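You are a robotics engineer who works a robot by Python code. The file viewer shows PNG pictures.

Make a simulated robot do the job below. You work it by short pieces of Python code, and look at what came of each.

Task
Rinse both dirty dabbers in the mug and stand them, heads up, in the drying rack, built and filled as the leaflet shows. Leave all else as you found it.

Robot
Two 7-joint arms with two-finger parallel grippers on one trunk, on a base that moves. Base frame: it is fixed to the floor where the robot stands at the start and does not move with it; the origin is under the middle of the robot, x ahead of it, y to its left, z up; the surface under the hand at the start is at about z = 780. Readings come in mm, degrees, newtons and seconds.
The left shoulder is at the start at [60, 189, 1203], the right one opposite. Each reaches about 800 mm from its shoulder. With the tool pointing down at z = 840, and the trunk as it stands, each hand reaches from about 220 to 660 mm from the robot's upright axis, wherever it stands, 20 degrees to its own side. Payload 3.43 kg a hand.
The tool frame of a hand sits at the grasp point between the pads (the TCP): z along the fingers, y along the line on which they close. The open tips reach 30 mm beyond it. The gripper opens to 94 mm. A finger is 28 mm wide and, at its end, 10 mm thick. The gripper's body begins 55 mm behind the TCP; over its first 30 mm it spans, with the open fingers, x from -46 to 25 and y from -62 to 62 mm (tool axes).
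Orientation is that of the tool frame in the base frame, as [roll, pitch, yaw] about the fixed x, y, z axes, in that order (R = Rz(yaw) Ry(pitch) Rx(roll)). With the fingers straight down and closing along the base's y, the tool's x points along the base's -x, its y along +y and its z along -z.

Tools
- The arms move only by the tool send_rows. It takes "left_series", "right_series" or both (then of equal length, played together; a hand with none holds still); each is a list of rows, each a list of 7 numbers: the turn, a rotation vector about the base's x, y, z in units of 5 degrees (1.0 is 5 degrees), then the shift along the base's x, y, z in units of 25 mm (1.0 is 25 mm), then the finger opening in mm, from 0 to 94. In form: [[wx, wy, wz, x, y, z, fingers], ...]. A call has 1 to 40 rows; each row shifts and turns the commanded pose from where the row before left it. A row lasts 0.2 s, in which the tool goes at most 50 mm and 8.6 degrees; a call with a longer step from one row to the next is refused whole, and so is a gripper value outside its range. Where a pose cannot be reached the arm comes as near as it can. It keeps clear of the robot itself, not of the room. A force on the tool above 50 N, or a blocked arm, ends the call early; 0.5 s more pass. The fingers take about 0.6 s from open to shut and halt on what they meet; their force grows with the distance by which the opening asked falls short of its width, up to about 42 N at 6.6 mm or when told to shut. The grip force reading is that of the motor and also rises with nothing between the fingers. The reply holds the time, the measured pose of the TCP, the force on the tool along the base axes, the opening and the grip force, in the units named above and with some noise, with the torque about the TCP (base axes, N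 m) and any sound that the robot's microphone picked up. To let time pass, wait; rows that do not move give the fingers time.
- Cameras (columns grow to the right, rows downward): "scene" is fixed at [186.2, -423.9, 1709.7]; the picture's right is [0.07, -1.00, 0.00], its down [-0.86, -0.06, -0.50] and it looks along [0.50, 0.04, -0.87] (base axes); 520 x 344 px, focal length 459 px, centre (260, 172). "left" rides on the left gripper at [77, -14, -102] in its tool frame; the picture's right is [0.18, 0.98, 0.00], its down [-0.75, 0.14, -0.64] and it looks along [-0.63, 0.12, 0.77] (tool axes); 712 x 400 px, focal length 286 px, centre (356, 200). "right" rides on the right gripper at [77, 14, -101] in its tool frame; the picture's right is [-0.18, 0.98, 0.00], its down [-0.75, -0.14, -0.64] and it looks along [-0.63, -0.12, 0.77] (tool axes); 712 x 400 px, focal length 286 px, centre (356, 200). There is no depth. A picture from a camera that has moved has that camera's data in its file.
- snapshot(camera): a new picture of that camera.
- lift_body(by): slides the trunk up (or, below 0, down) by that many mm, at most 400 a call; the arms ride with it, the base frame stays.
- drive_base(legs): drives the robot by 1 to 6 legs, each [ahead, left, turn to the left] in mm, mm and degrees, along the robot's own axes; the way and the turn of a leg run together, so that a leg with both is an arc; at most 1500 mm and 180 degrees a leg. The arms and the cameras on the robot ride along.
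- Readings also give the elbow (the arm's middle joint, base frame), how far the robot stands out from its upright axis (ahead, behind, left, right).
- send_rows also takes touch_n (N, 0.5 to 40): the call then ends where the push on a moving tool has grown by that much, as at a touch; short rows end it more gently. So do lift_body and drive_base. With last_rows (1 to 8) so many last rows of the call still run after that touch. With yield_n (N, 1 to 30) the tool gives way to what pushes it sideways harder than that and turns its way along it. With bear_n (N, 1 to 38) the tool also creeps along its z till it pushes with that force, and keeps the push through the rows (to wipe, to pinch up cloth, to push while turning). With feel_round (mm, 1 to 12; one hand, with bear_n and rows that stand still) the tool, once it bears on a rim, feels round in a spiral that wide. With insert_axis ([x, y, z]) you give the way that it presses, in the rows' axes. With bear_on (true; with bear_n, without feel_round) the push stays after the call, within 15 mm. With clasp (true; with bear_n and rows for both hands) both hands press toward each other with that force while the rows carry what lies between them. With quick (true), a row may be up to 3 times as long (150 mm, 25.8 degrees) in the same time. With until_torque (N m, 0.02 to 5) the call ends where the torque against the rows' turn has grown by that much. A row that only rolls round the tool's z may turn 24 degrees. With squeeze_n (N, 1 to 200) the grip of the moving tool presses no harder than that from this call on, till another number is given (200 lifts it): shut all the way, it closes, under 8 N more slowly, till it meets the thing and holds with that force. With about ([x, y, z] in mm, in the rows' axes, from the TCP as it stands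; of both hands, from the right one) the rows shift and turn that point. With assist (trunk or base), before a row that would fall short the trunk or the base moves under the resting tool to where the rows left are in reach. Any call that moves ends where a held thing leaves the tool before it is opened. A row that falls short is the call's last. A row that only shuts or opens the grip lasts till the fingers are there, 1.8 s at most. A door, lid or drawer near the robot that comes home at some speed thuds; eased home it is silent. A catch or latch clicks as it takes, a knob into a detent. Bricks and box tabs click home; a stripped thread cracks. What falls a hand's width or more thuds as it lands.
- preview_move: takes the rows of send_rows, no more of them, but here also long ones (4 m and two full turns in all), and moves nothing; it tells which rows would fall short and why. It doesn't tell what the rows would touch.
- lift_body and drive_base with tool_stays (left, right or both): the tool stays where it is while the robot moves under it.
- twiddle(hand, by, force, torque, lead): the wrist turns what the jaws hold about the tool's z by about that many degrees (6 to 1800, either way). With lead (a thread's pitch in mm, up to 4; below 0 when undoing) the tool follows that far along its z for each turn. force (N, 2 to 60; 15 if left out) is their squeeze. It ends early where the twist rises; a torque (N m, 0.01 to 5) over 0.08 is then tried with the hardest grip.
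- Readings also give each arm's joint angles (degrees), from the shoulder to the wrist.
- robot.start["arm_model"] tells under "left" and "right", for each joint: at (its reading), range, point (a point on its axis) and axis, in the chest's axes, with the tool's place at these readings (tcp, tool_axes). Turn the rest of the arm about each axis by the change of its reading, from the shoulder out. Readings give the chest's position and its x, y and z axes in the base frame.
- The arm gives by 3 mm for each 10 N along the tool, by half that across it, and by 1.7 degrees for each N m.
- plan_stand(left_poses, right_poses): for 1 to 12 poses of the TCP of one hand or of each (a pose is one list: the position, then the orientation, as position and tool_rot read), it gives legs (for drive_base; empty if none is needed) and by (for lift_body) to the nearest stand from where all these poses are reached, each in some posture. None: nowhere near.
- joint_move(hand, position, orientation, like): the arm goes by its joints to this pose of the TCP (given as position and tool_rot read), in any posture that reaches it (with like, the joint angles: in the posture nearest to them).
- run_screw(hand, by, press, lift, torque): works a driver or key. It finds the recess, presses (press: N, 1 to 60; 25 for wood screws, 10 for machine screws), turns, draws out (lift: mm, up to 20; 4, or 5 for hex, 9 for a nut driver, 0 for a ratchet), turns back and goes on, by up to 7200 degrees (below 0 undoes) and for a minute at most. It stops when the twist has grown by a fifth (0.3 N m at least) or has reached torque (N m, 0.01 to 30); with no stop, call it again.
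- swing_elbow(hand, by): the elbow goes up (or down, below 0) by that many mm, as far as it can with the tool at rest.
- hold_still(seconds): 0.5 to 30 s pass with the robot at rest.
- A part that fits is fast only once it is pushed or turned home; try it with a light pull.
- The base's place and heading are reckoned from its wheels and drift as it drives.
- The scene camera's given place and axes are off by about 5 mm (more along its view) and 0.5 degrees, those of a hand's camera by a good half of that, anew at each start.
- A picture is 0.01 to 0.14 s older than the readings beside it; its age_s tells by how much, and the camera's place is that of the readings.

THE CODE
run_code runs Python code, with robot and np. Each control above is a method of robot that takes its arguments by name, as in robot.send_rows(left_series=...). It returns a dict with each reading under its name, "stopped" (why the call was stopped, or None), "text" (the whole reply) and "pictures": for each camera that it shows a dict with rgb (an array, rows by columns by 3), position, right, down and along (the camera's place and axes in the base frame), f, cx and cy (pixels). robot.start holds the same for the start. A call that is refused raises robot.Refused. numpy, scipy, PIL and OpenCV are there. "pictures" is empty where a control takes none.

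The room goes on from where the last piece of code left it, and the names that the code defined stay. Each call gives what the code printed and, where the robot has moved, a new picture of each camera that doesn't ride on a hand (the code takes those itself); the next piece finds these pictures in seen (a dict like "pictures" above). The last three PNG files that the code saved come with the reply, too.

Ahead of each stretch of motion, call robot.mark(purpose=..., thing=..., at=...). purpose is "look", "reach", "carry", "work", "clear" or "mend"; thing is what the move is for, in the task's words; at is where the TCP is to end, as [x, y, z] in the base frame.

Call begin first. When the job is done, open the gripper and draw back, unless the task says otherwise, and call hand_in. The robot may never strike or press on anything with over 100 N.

Request:
begin()

```text
The code runs in /workdir/runs/start0.
time_s: 0.0
left_position: [384.8, 152.0, 1032.6]
left_tool_rot: [-179.9, 0.0, -179.9]
left_wrist_force: [-0.6, 0.4, 0.7]
left_ft_torque: [0.02, 0.0, 0.0]
left_width: 93.8
left_gripper_force: 0.1
left_joint angles: [-6.6, 16.3, 20.9, 114.8, 0.1, 27.9, 6.5]
left_elbow: [225.4, 168.6, 1460.1]
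right_position: [316.3, -151.0, 950.2]
right_tool_rot: [-179.9, -0.1, 180.0]
right_wrist_force: [-0.9, 0.1, 0.5]
right_ft_torque: [0.01, -0.01, 0.0]
right_width: 94.0
right_gripper_force: 0.1
right_joint angles: [-8.6, 19.8, 32.1, 123.2, 0.0, 4.8, 8.6]
right_elbow: [257.0, -160.7, 1423.9]
trunk travel left (down, up): [-775.0, 215.0]
robot x, y, heading: [2.2, -0.6, -0.2]
stands out: [431.0, 230.0, 261.0, 263.0]
chest position: [1.3, -0.6, 1202.2]
chest axes: [[1.0, 0.0, -0.0013], [0.0, 1.0, 0.0], [0.0013, 0.0, 1.0]]
at 0 s; pictures: scene
```

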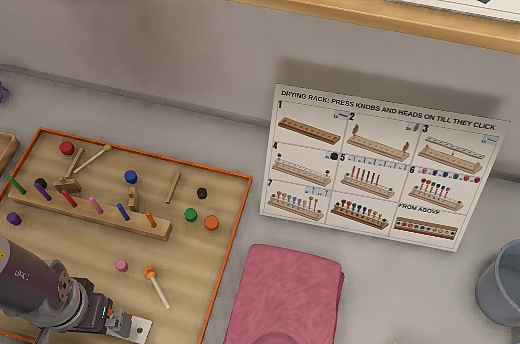

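```python
from PIL import Image
import json
print(robot.start.keys())
def save(p,name,scale=1):
    im=Image.fromarray(p['rgb'])
    if scale!=1: im=im.resize((int(im.width*scale),int(im.height*scale)),Image.LANCZOS)
    im.save(name)
P={}
for c in ['scene','left','right']:
    r=robot.snapshot(camera=c)
    p=r['pictures'][c]; P[c]=p
    print(c,{k:v for k,v in p.items() if k!='rgb'})
    save(p,c+'0.png',3 if c=='scene' else 2)
print(robot.start['arm_model'])
print(r['text'])
```

```text
dict_keys(['stopped', 'text', 'time_s', 'left_position', 'left_tool_rot', 'left_wrist_force', 'left_ft_torque', 'left_width', 'left_gripper_force', 'left_joint angles', 'left_elbow', 'right_position', 'right_tool_rot', 'right_wrist_force', 'right_ft_torque', 'right_width', 'right_gripper_force', 'right_joint angles', 'right_elbow', 'trunk travel left (down, up)', 'robot x, y, heading', 'stands out', 'chest position', 'chest axes', 'pictures', 'arm_model'])
scene {'position': array([ 186.2, -423.9, 1709.7]), 'right': array([ 0.0715, -0.9974,  0.    ]), 'down': array([-0.8647, -0.062 , -0.4985]), 'along': array([ 0.4972,  0.0356, -0.8669]), 'f': 458.8, 'cx': 260.0, 'cy': 172.0, 'age_s': 0.025}
left {'position': array([ 308.4,  137.3, 1133.6]), 'right': array([-1.848e-01,  9.827e-01, -9.000e-04]), 'down': array([0.7548, 0.1425, 0.6403]), 'along': array([ 0.6294,  0.1176, -0.7682]), 'f': 286.2, 'cx': 356.0, 'cy': 200.0, 'age_s': 0.045}
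right {'position': array([ 238.7, -134.9, 1052.1]), 'right': array([1.821e-01, 9.833e-01, 3.000e-04]), 'down': array([ 0.7559, -0.1401,  0.6395]), 'along': array([ 0.6288, -0.1162, -0.7688]), 'f': 286.2, 'cx': 356.0, 'cy': 200.0, 'age_s': 0.03}
{'left': {'at': [-6.57, 16.3, 20.91, 114.81, 0.06, 27.92, 6.5], 'range': [[-129.0, 129.0], [-18.0, 155.0], [-26.0, 95.0], [2.0, 147.0], [-164.0, 164.0], [-115.0, 55.0], [-172.0, 172.0]], 'point': [[58.5, 188.8, -99.5], [58.4, 188.8, 0.5], [102.4, 183.7, 152.9], [225.1, 169.5, 258.6], [296.0, 161.4, 198.5], [381.9, 151.5, 36.2], [382.1, 151.5, -33.8]], 'axis': [[-0.0013, 0.0, 1.0], [0.1144, 0.9934, 0.0002], [0.1144, 0.9934, 0.0002], [0.1144, 0.9934, 0.0002], [-0.4673, 0.0537, 0.8825], [0.1135, 0.9935, -0.0003], [-0.0024, 0.0006, 1.0]], 'slides': [False, False, False, False, False, False, False], 'tcp': [382.4, 151.4, -168.8], 'tool_axes': [[-1.0, 0.0002, -0.0024], [0.0002, 1.0, -0.0006], [0.0024, -0.0006, -1.0]]}, 'right': {'at': [-8.57, 19.81, 32.12, 123.22, -0.03, 4.83, 8.59], 'range': [[-129.0, 129.0], [-18.0, 155.0], [-26.0, 95.0], [2.0, 147.0], [-164.0, 164.0], [-115.0, 55.0], [-172.0, 172.0]], 'point': [[58.5, -188.9, -99.5], [58.4, -188.9, 0.5], [111.4, -180.8, 149.9], [256.0, -159.1, 220.7], [297.5, -152.8, 137.5], [313.2, -150.5, -45.8], [313.3, -150.5, -115.8]], 'axis': [[0.0013, 0.0, -1.0], [-0.1489, 0.9888, -0.0002], [-0.1489, 0.9888, -0.0002], [-0.1489, 0.9888, -0.0002], [0.0849, 0.0126, -0.9963], [-0.1495, 0.9888, -0.0002], [0.0016, 0.0, -1.0]], 'slides': [False, False, False, False, False, False, False], 'tcp': [313.5, -150.5, -250.8], 'tool_axes': [[-1.0, -0.0001, -0.0016], [-0.0001, 1.0, 0.0], [0.0016, 0.0, -1.0]]}}
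taken
at 0 s; pictures: scene0.png, left0.png, right0.png
```

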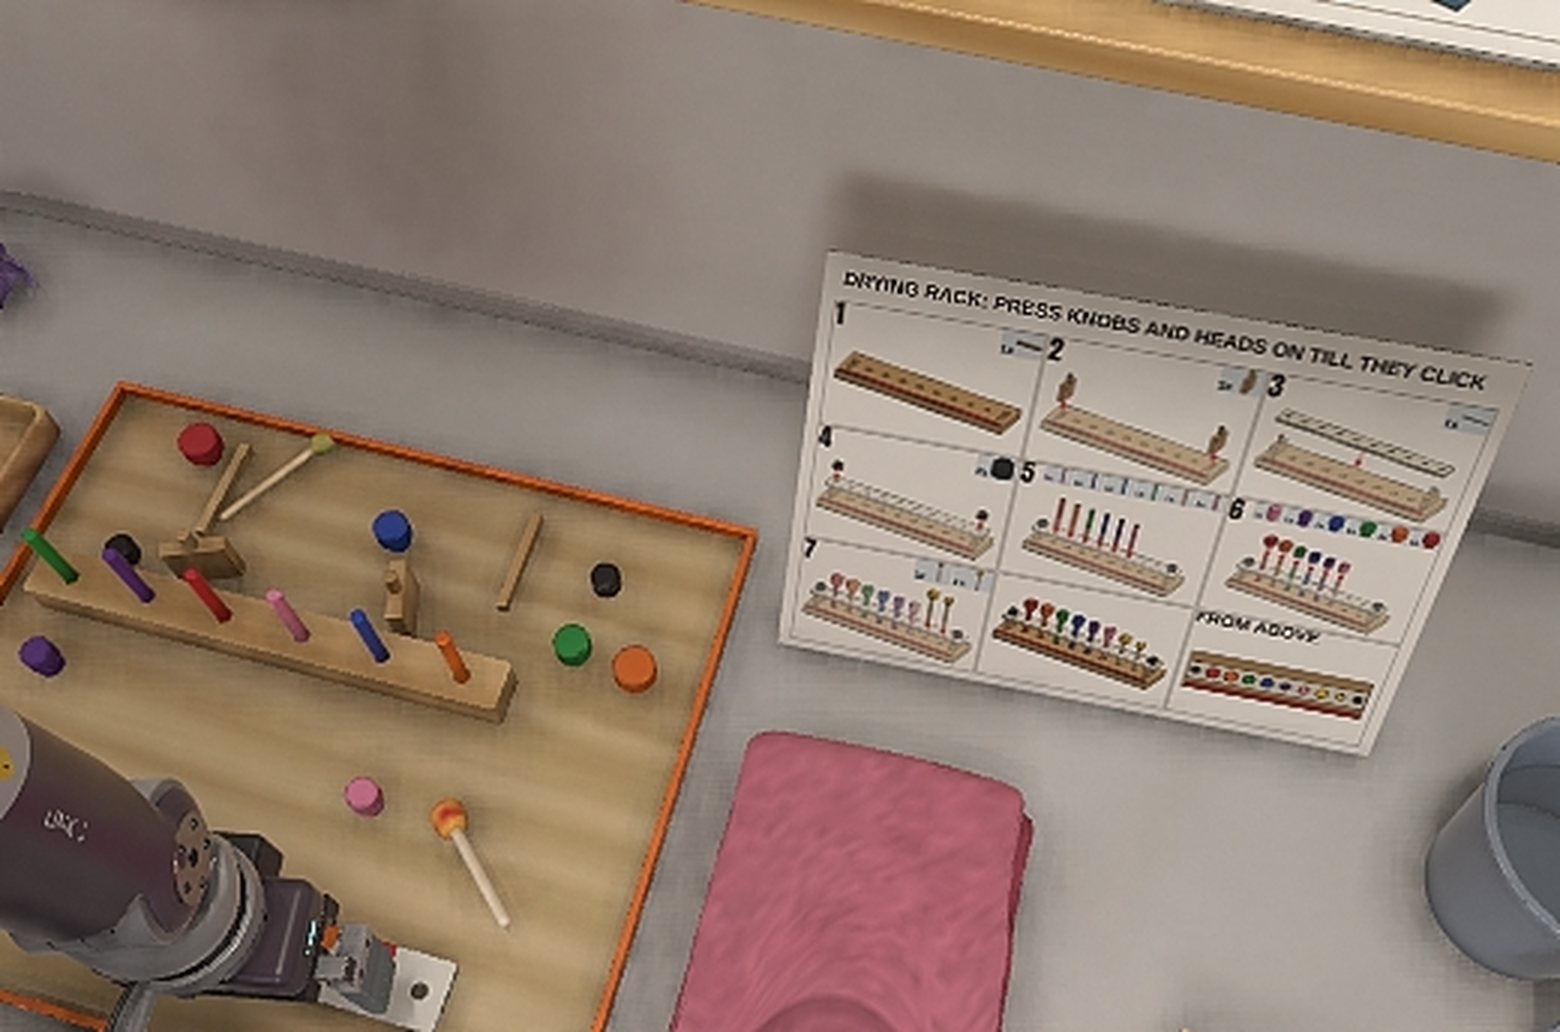

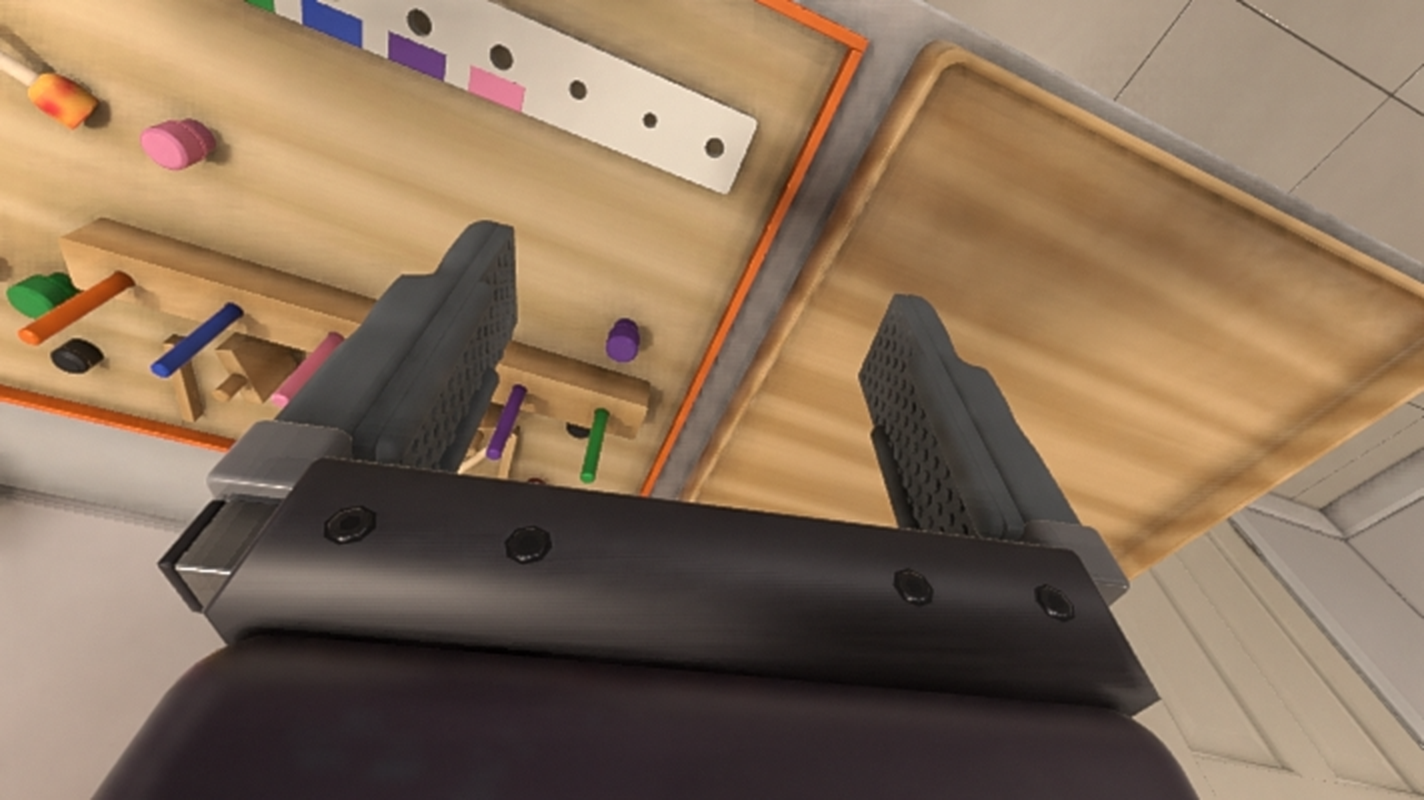

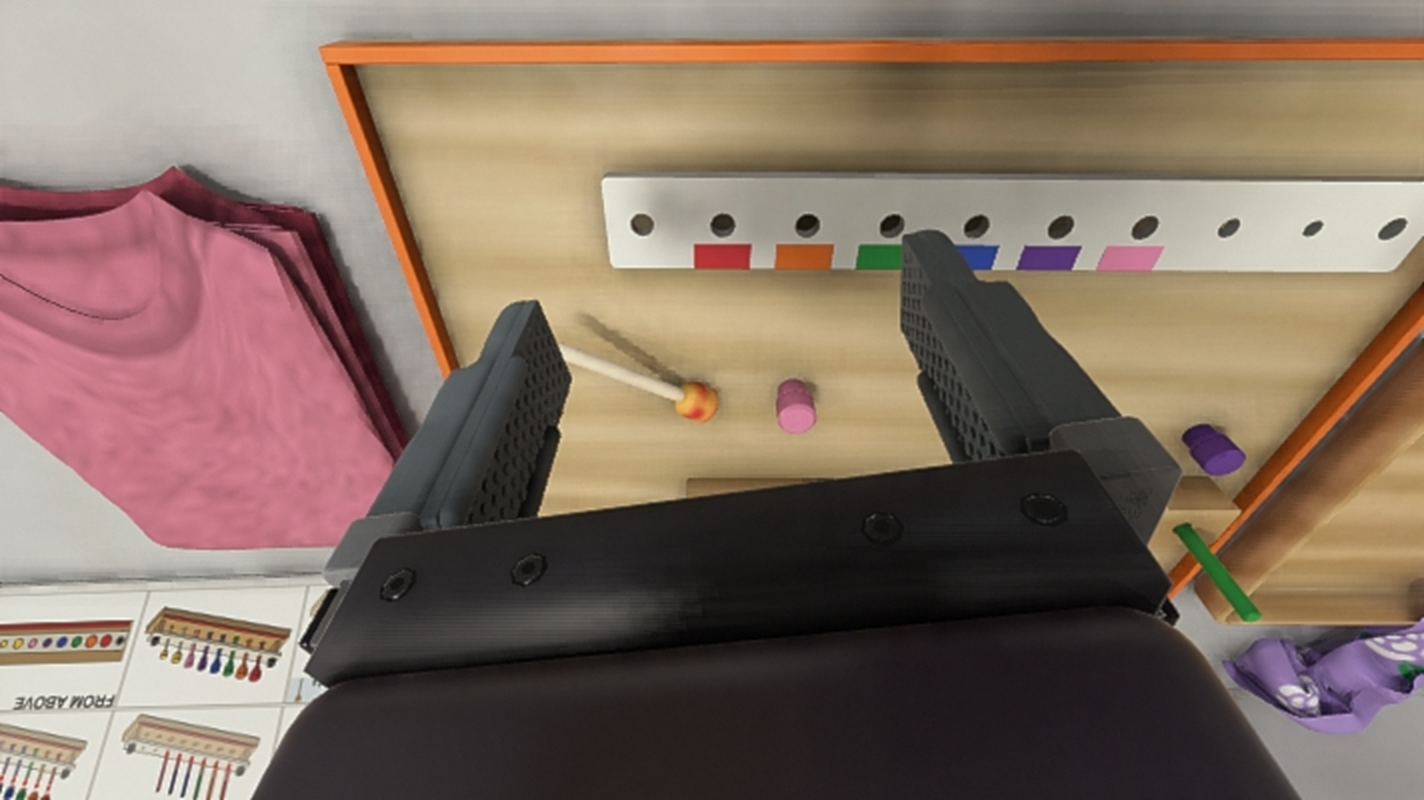

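```python
import cv2
def avg(c,n=8):
    a=[];
    for i in range(n):
        p=robot.snapshot(camera=c)['pictures'][c]; a.append(p['rgb'].astype(float))
    p=dict(p); p['rgb']=np.clip(np.mean(a,0)+.5,0,255).astype(np.uint8); p['std']=np.std(a,0).mean()
    return p
def crop(p,box,name,s=6,rot=False):
    im=Image.fromarray(p['rgb']).crop(box)
    im=im.resize((im.width*s,im.height*s),Image.BICUBIC)
    if rot: im=im.rotate(180)
    im.save(name)
S0=avg('scene',16); print(S0['std'])
crop(S0,(255,75,520,260),'a.png',6)
crop(S0,(0,115,260,344),'b.png',6)
crop(S0,(260,200,520,344),'c.png',5)
```

```text
0.7290345250366412
at 0 s; pictures: a.png, b.png, c.png
```

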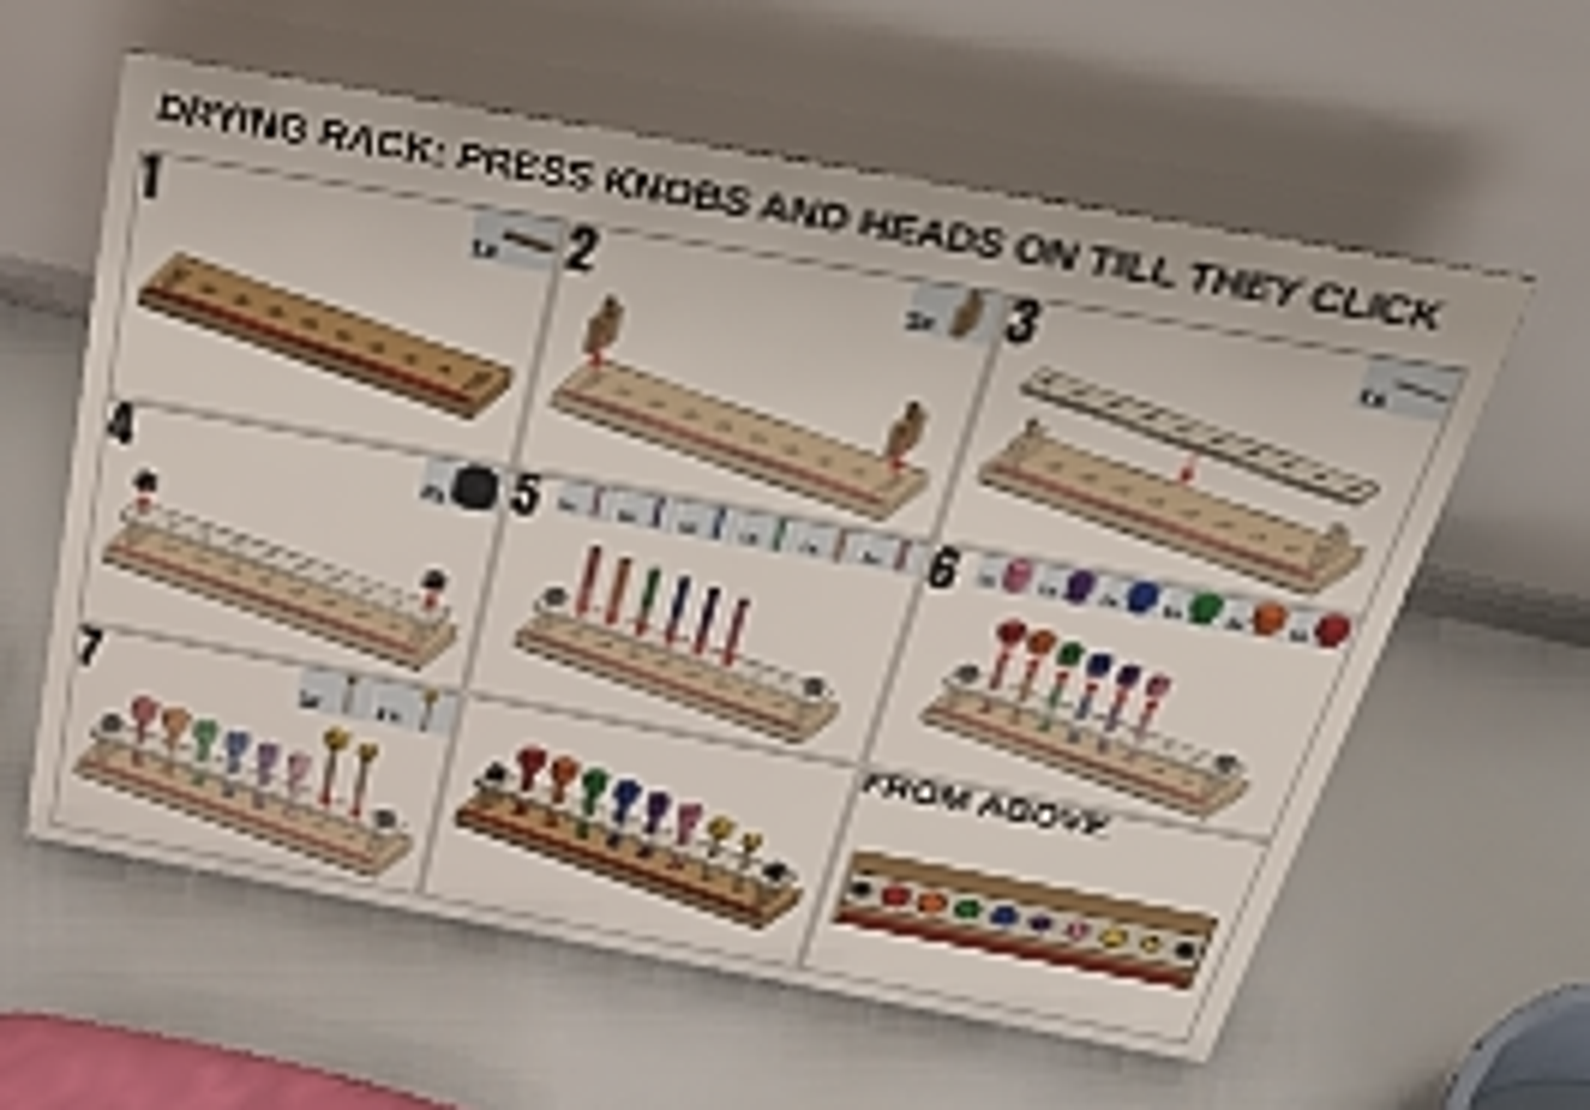

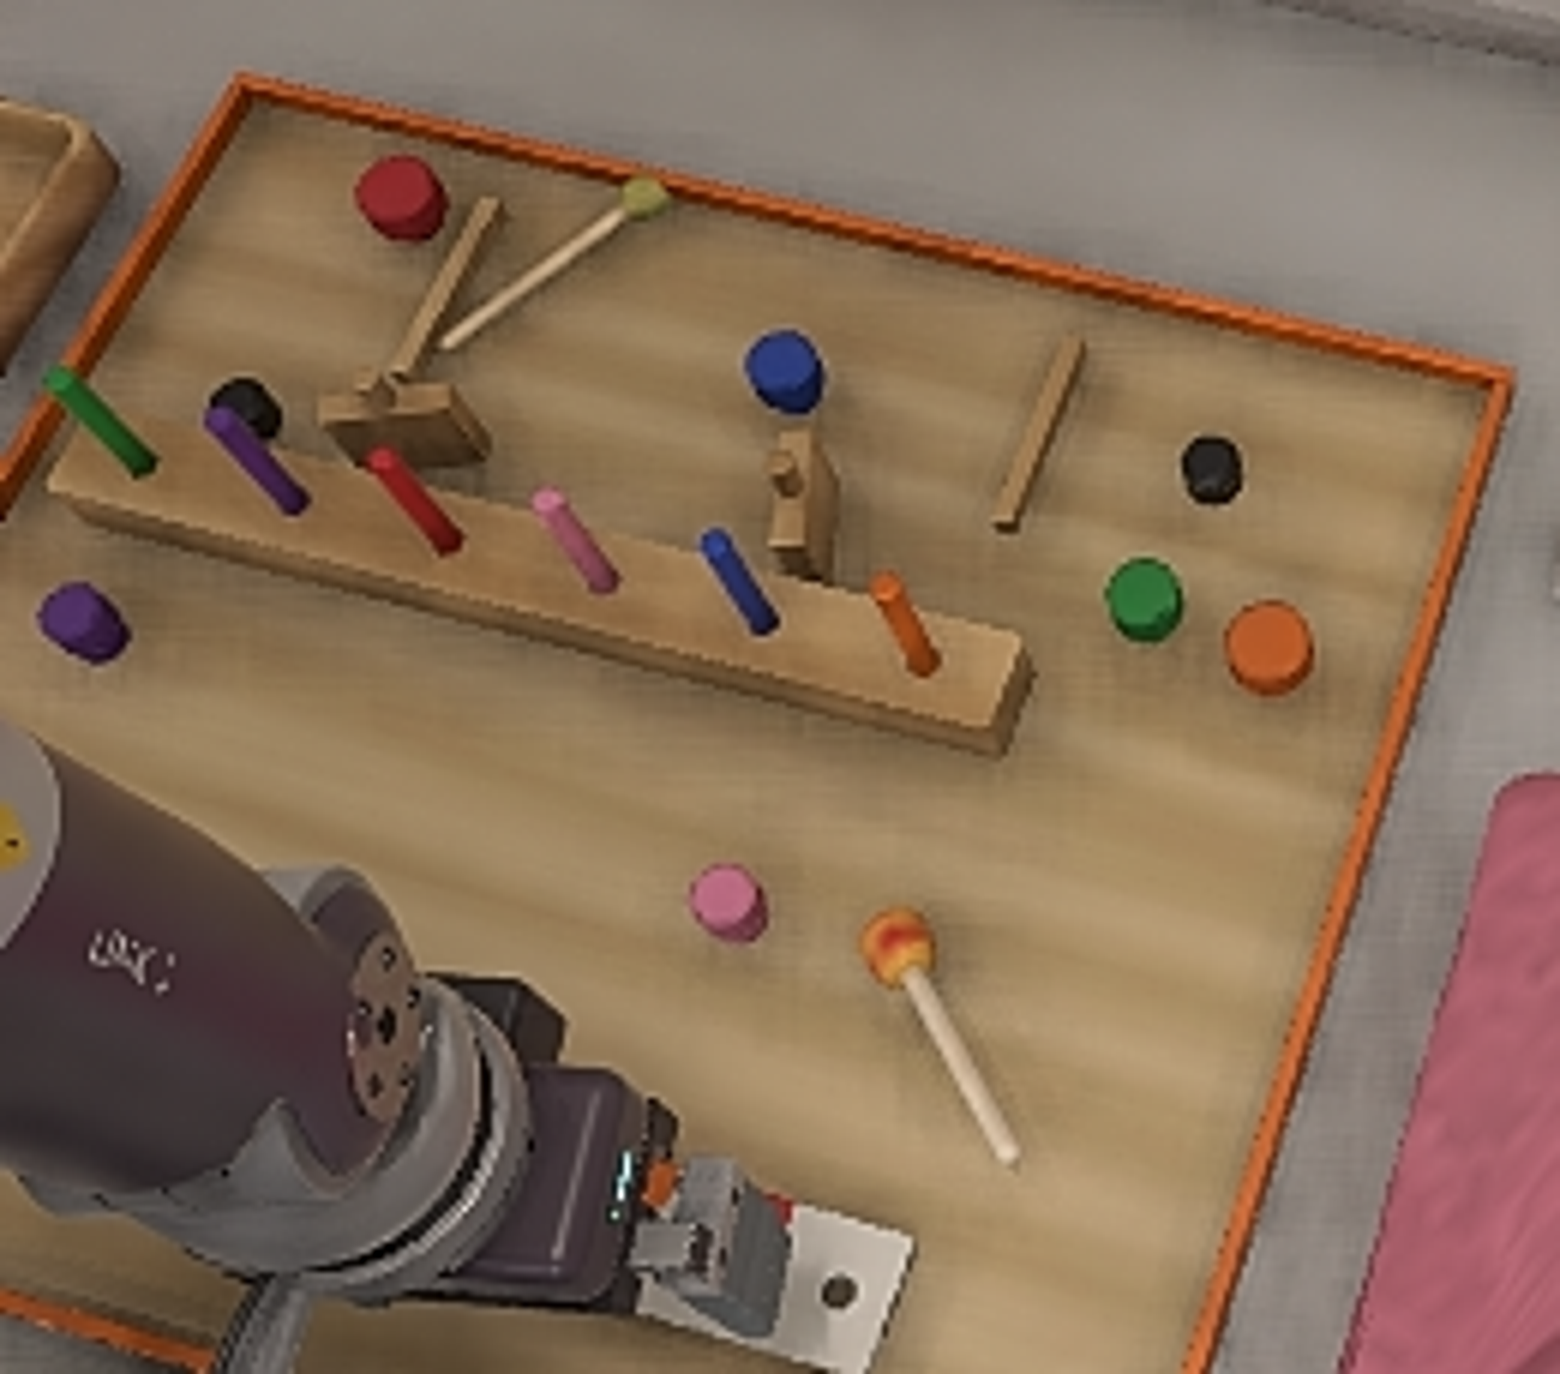

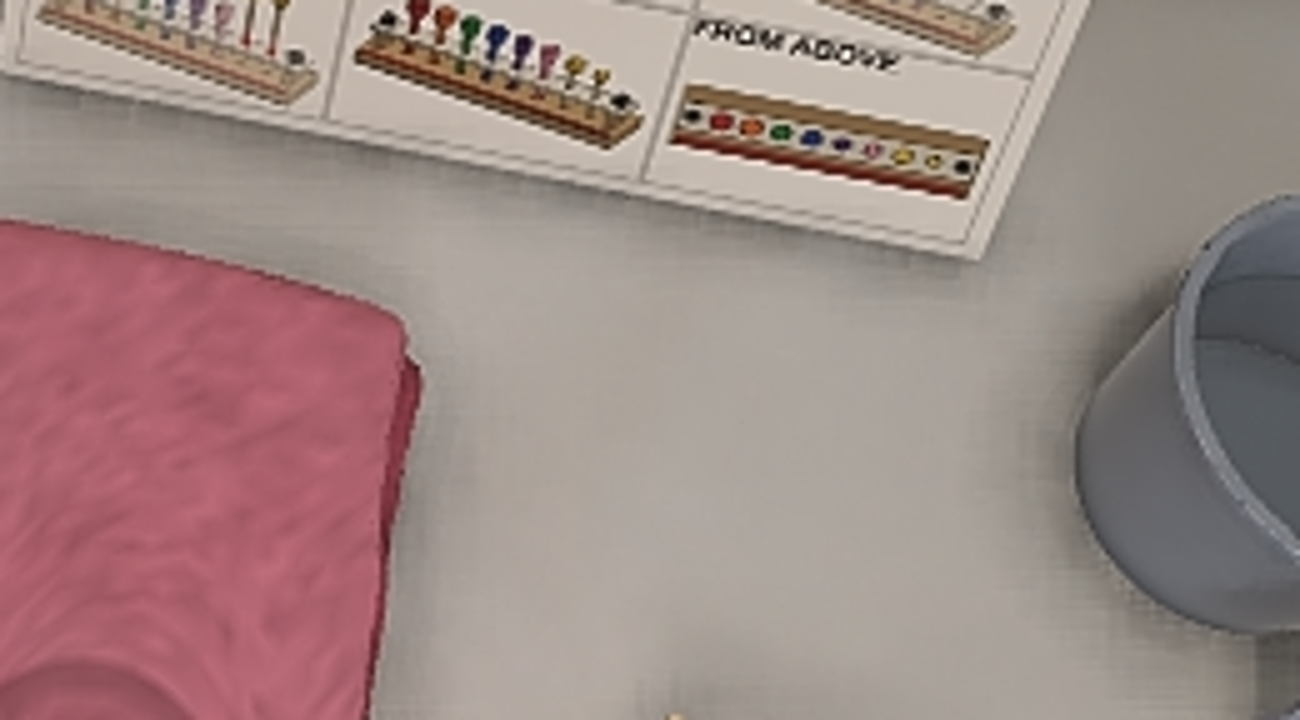

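```python
from scipy.spatial.transform import Rotation as Rot
def ray(p,u,v):
    d=p['along']+p['right']*(u-p['cx'])/p['f']+p['down']*(v-p['cy'])/p['f']
    return np.array(p['position'],float),d/np.linalg.norm(d)
def hit(p,u,v,z):
    o,d=ray(p,u,v); return o+d*(z-o[2])/d[2]
def proj(p,X):
    X=np.asarray(X,float)-p['position']
    w=X@p['along']
    return np.stack([p['cx']+p['f']*(X@p['right'])/w,p['cy']+p['f']*(X@p['down'])/w],-1)
def tri(obs):
    A=np.zeros((3,3));b=np.zeros(3)
    for p,u,v in obs:
        o,d=ray(p,u,v);M=np.eye(3)-np.outer(d,d);A+=M;b+=M@o
    X=np.linalg.solve(A,b)
    return X,[np.round(proj(p,X)-[u,v],1) for p,u,v in obs]
def ortho(p,z,xr,yr,res=1.0,grid=50,name=None):
    xs=np.arange(xr[1],xr[0],-res); ys=np.arange(yr[1],yr[0],-res)
    X,Y=np.meshgrid(xs,ys,indexing='ij')
    W=np.stack([X,Y,np.full_like(X,z)],-1)
    uv=proj(p,W).astype(np.float32)-0.5
    w=(W-p['position'])@p['along']
    im=cv2.remap(p['rgb'],uv[...,0],uv[...,1],cv2.INTER_CUBIC)
    im[w<=0]=0
    im=np.ascontiguousarray(im)
    if grid:
        ov=im.copy()
        for x in range(int(np.ceil(xr[0]/grid)*grid),int(xr[1]),grid):
            r=int(round((xr[1]-x)/res)); cv2.line(ov,(0,r),(im.shape[1],r),(0,255,255),1)
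        for y in range(int(np.ceil(yr[0]/grid)*grid),int(yr[1]),grid):
            c=int(round((yr[1]-y)/res)); cv2.line(ov,(c,0),(c,im.shape[0]),(0,255,255),1)
        im=cv2.addWeighted(im,.75,ov,.25,0)
        for x in range(int(np.ceil(xr[0]/grid)*grid),int(xr[1]),grid):
            r=int(round((xr[1]-x)/res)); cv2.putText(im,str(x),(2,r-2),0,.45,(255,255,0),1)
        for y in range(int(np.ceil(yr[0]/grid)*grid),int(yr[1]),grid):
            c=int(round((yr[1]-y)/res)); cv2.putText(im,str(y),(c+2,12),0,.45,(255,255,0),1)
    if name: Image.fromarray(im).save(name)
    return im
L0=avg('left');R0=avg('right')
ortho(S0,780,(150,1000),(-1100,400),1.0,name='a.png')
ortho(L0,780,(150,1000),(-600,600),0.8,name='b.png')
ortho(R0,780,(150,1000),(-800,400),0.8,name='c.png')
```

```text
at 0 s; pictures: a.png, b.png, c.png
```

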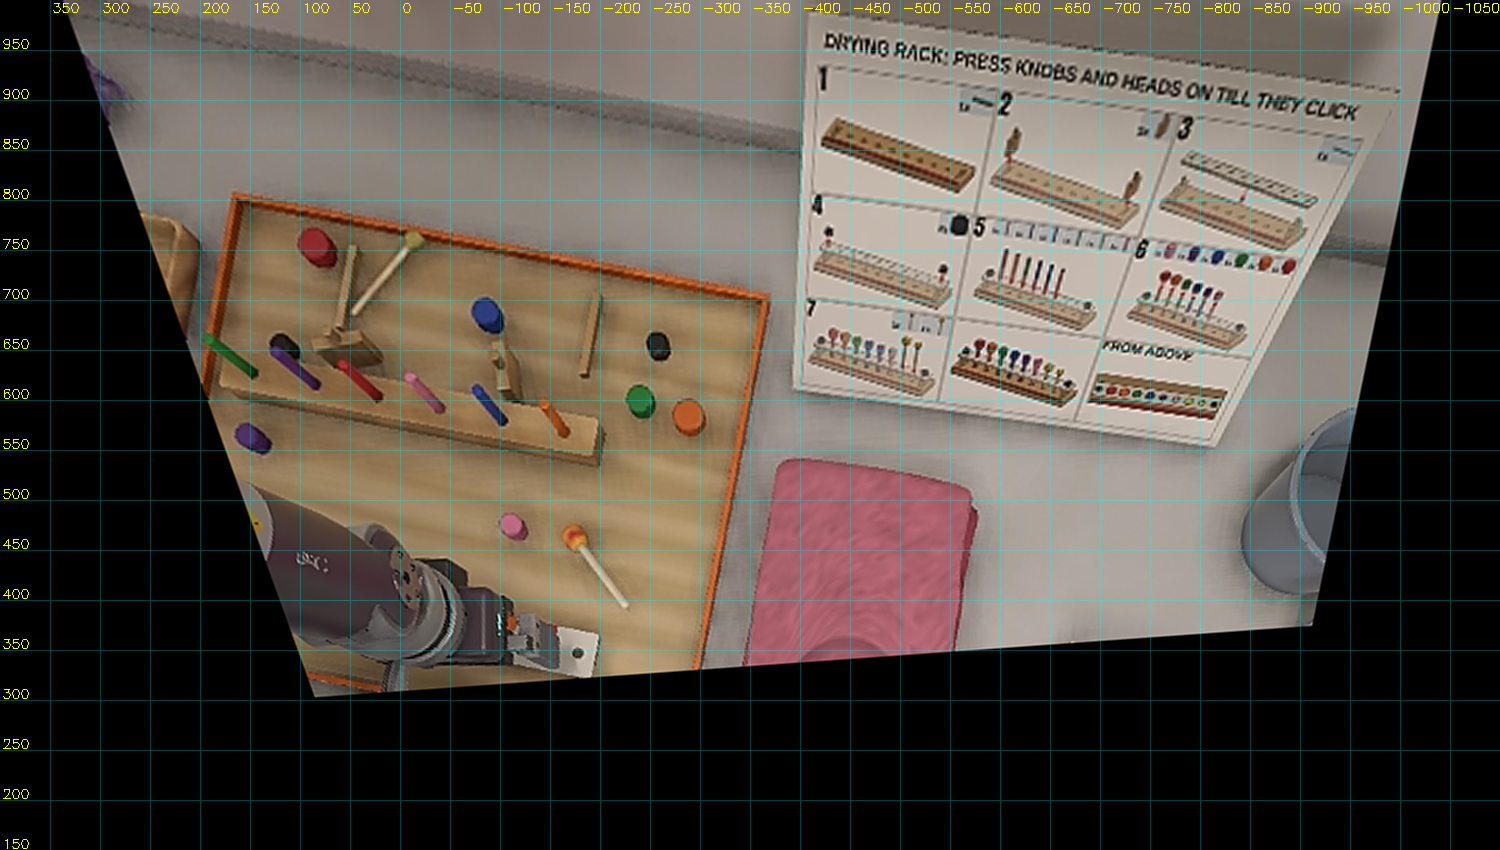

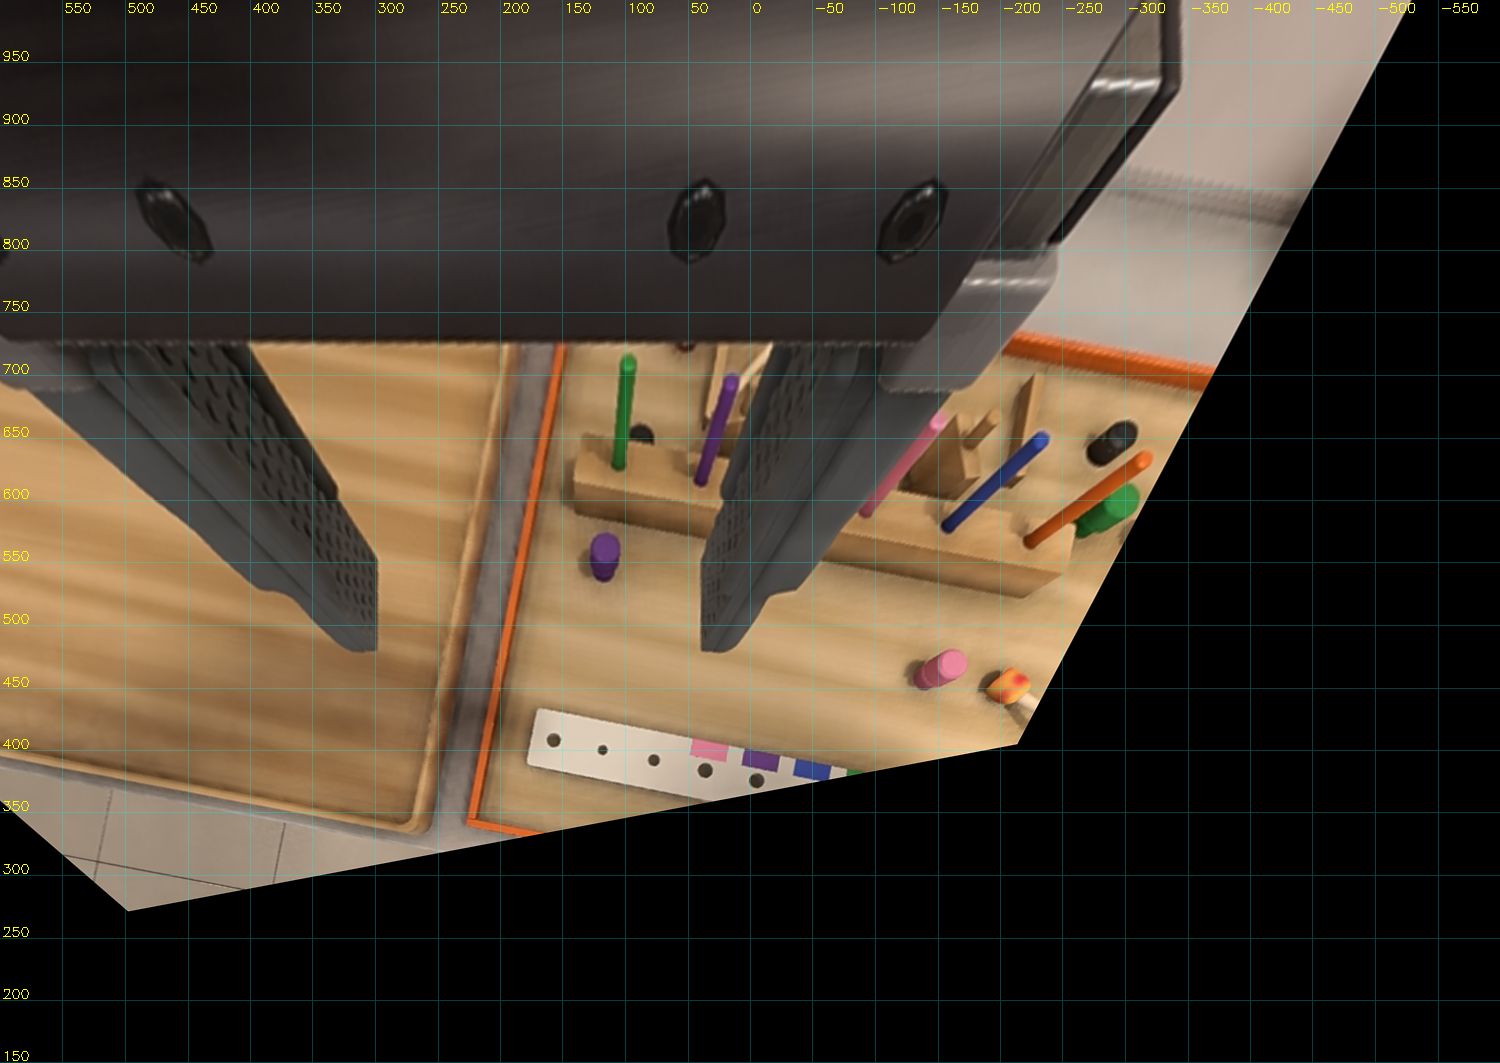

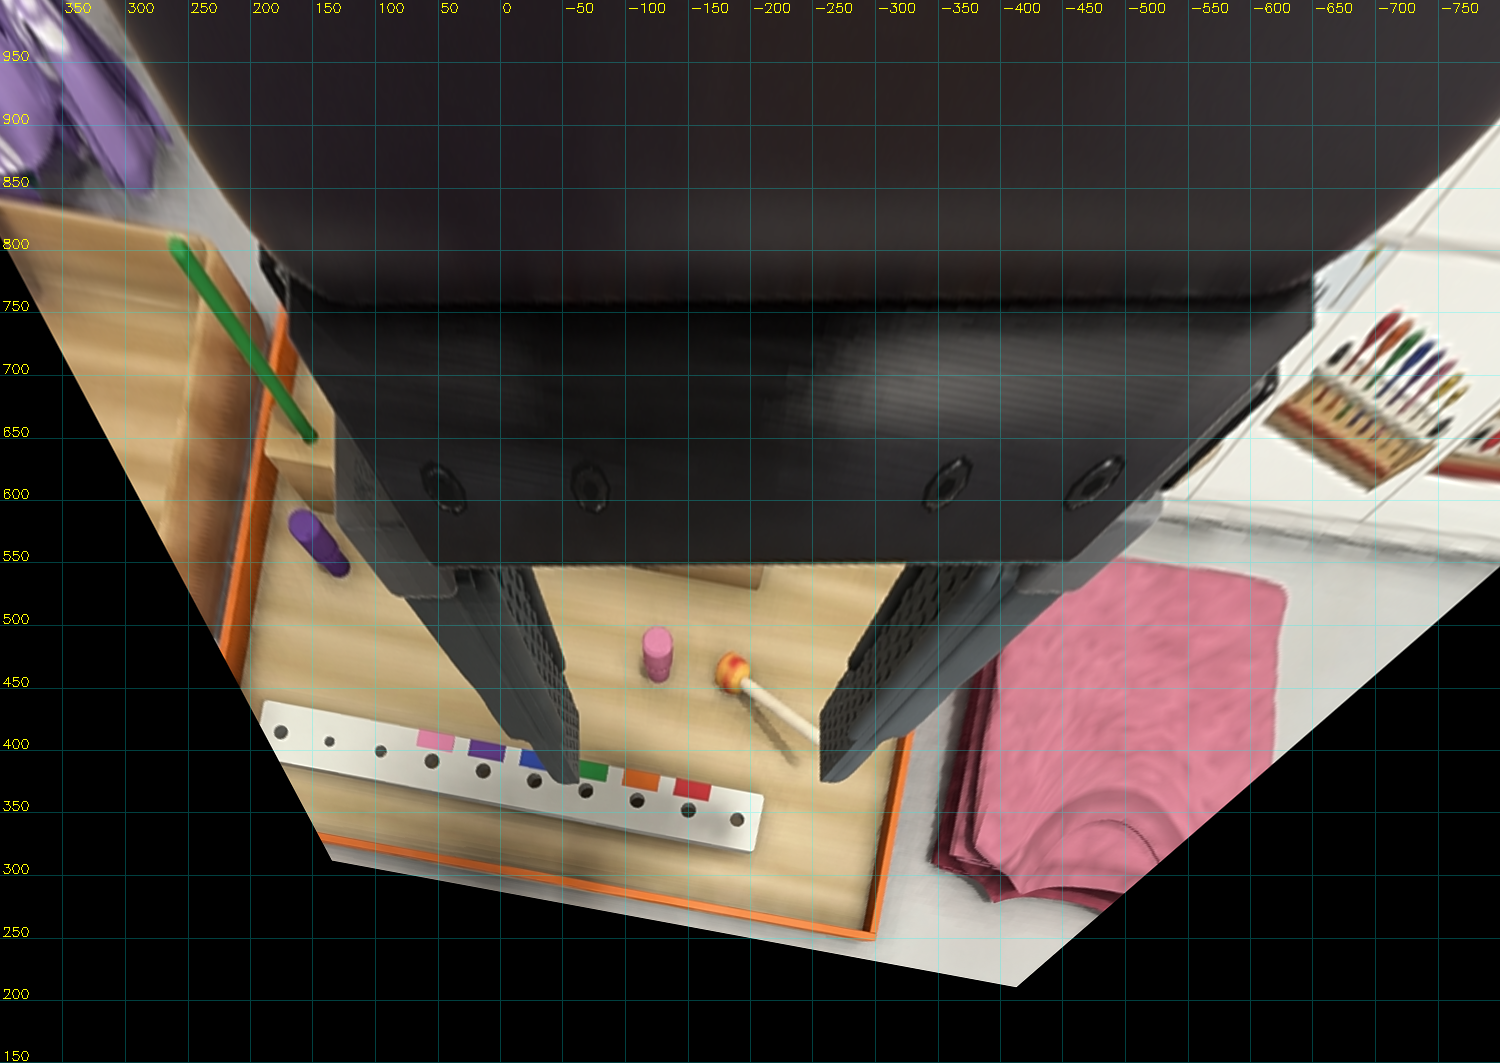

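```python
def gcrop(p,box,name,s=6,step=10,pts=None):
    im=Image.fromarray(p['rgb']).crop(box)
    im=np.array(im.resize((im.width*s,im.height*s),Image.BICUBIC))
    ov=im.copy()
    us=range(int(np.ceil(box[0]/step)*step),box[2],step); vs=range(int(np.ceil(box[1]/step)*step),box[3],step)
    for u in us: cv2.line(ov,((u-box[0])*s,0),((u-box[0])*s,im.shape[0]),(0,255,255),1)
    for v in vs: cv2.line(ov,(0,(v-box[1])*s),(im.shape[1],(v-box[1])*s),(0,255,255),1)
    im=cv2.addWeighted(im,.8,ov,.2,0)
    for u in us: cv2.putText(im,str(u),((u-box[0])*s+2,12),0,.4,(255,255,0),1)
    for v in vs: cv2.putText(im,str(v),(2,(v-box[1])*s-2),0,.4,(255,255,0),1)
    if pts is not None:
        for q in np.atleast_2d(pts):
            c=(int(round((q[0]-box[0])*s)),int(round((q[1]-box[1])*s))); cv2.drawMarker(im,c,(0,255,0),cv2.MARKER_CROSS,9,1)
    Image.fromarray(im).save(name)
gcrop(L0,(0,0,400,260),'a.png',4,20)
gcrop(R0,(270,60,712,330),'b.png',4,20)
gcrop(S0,(0,115,260,344),'c.png',6,10)
```

```text
at 0 s; pictures: a.png, b.png, c.png
```

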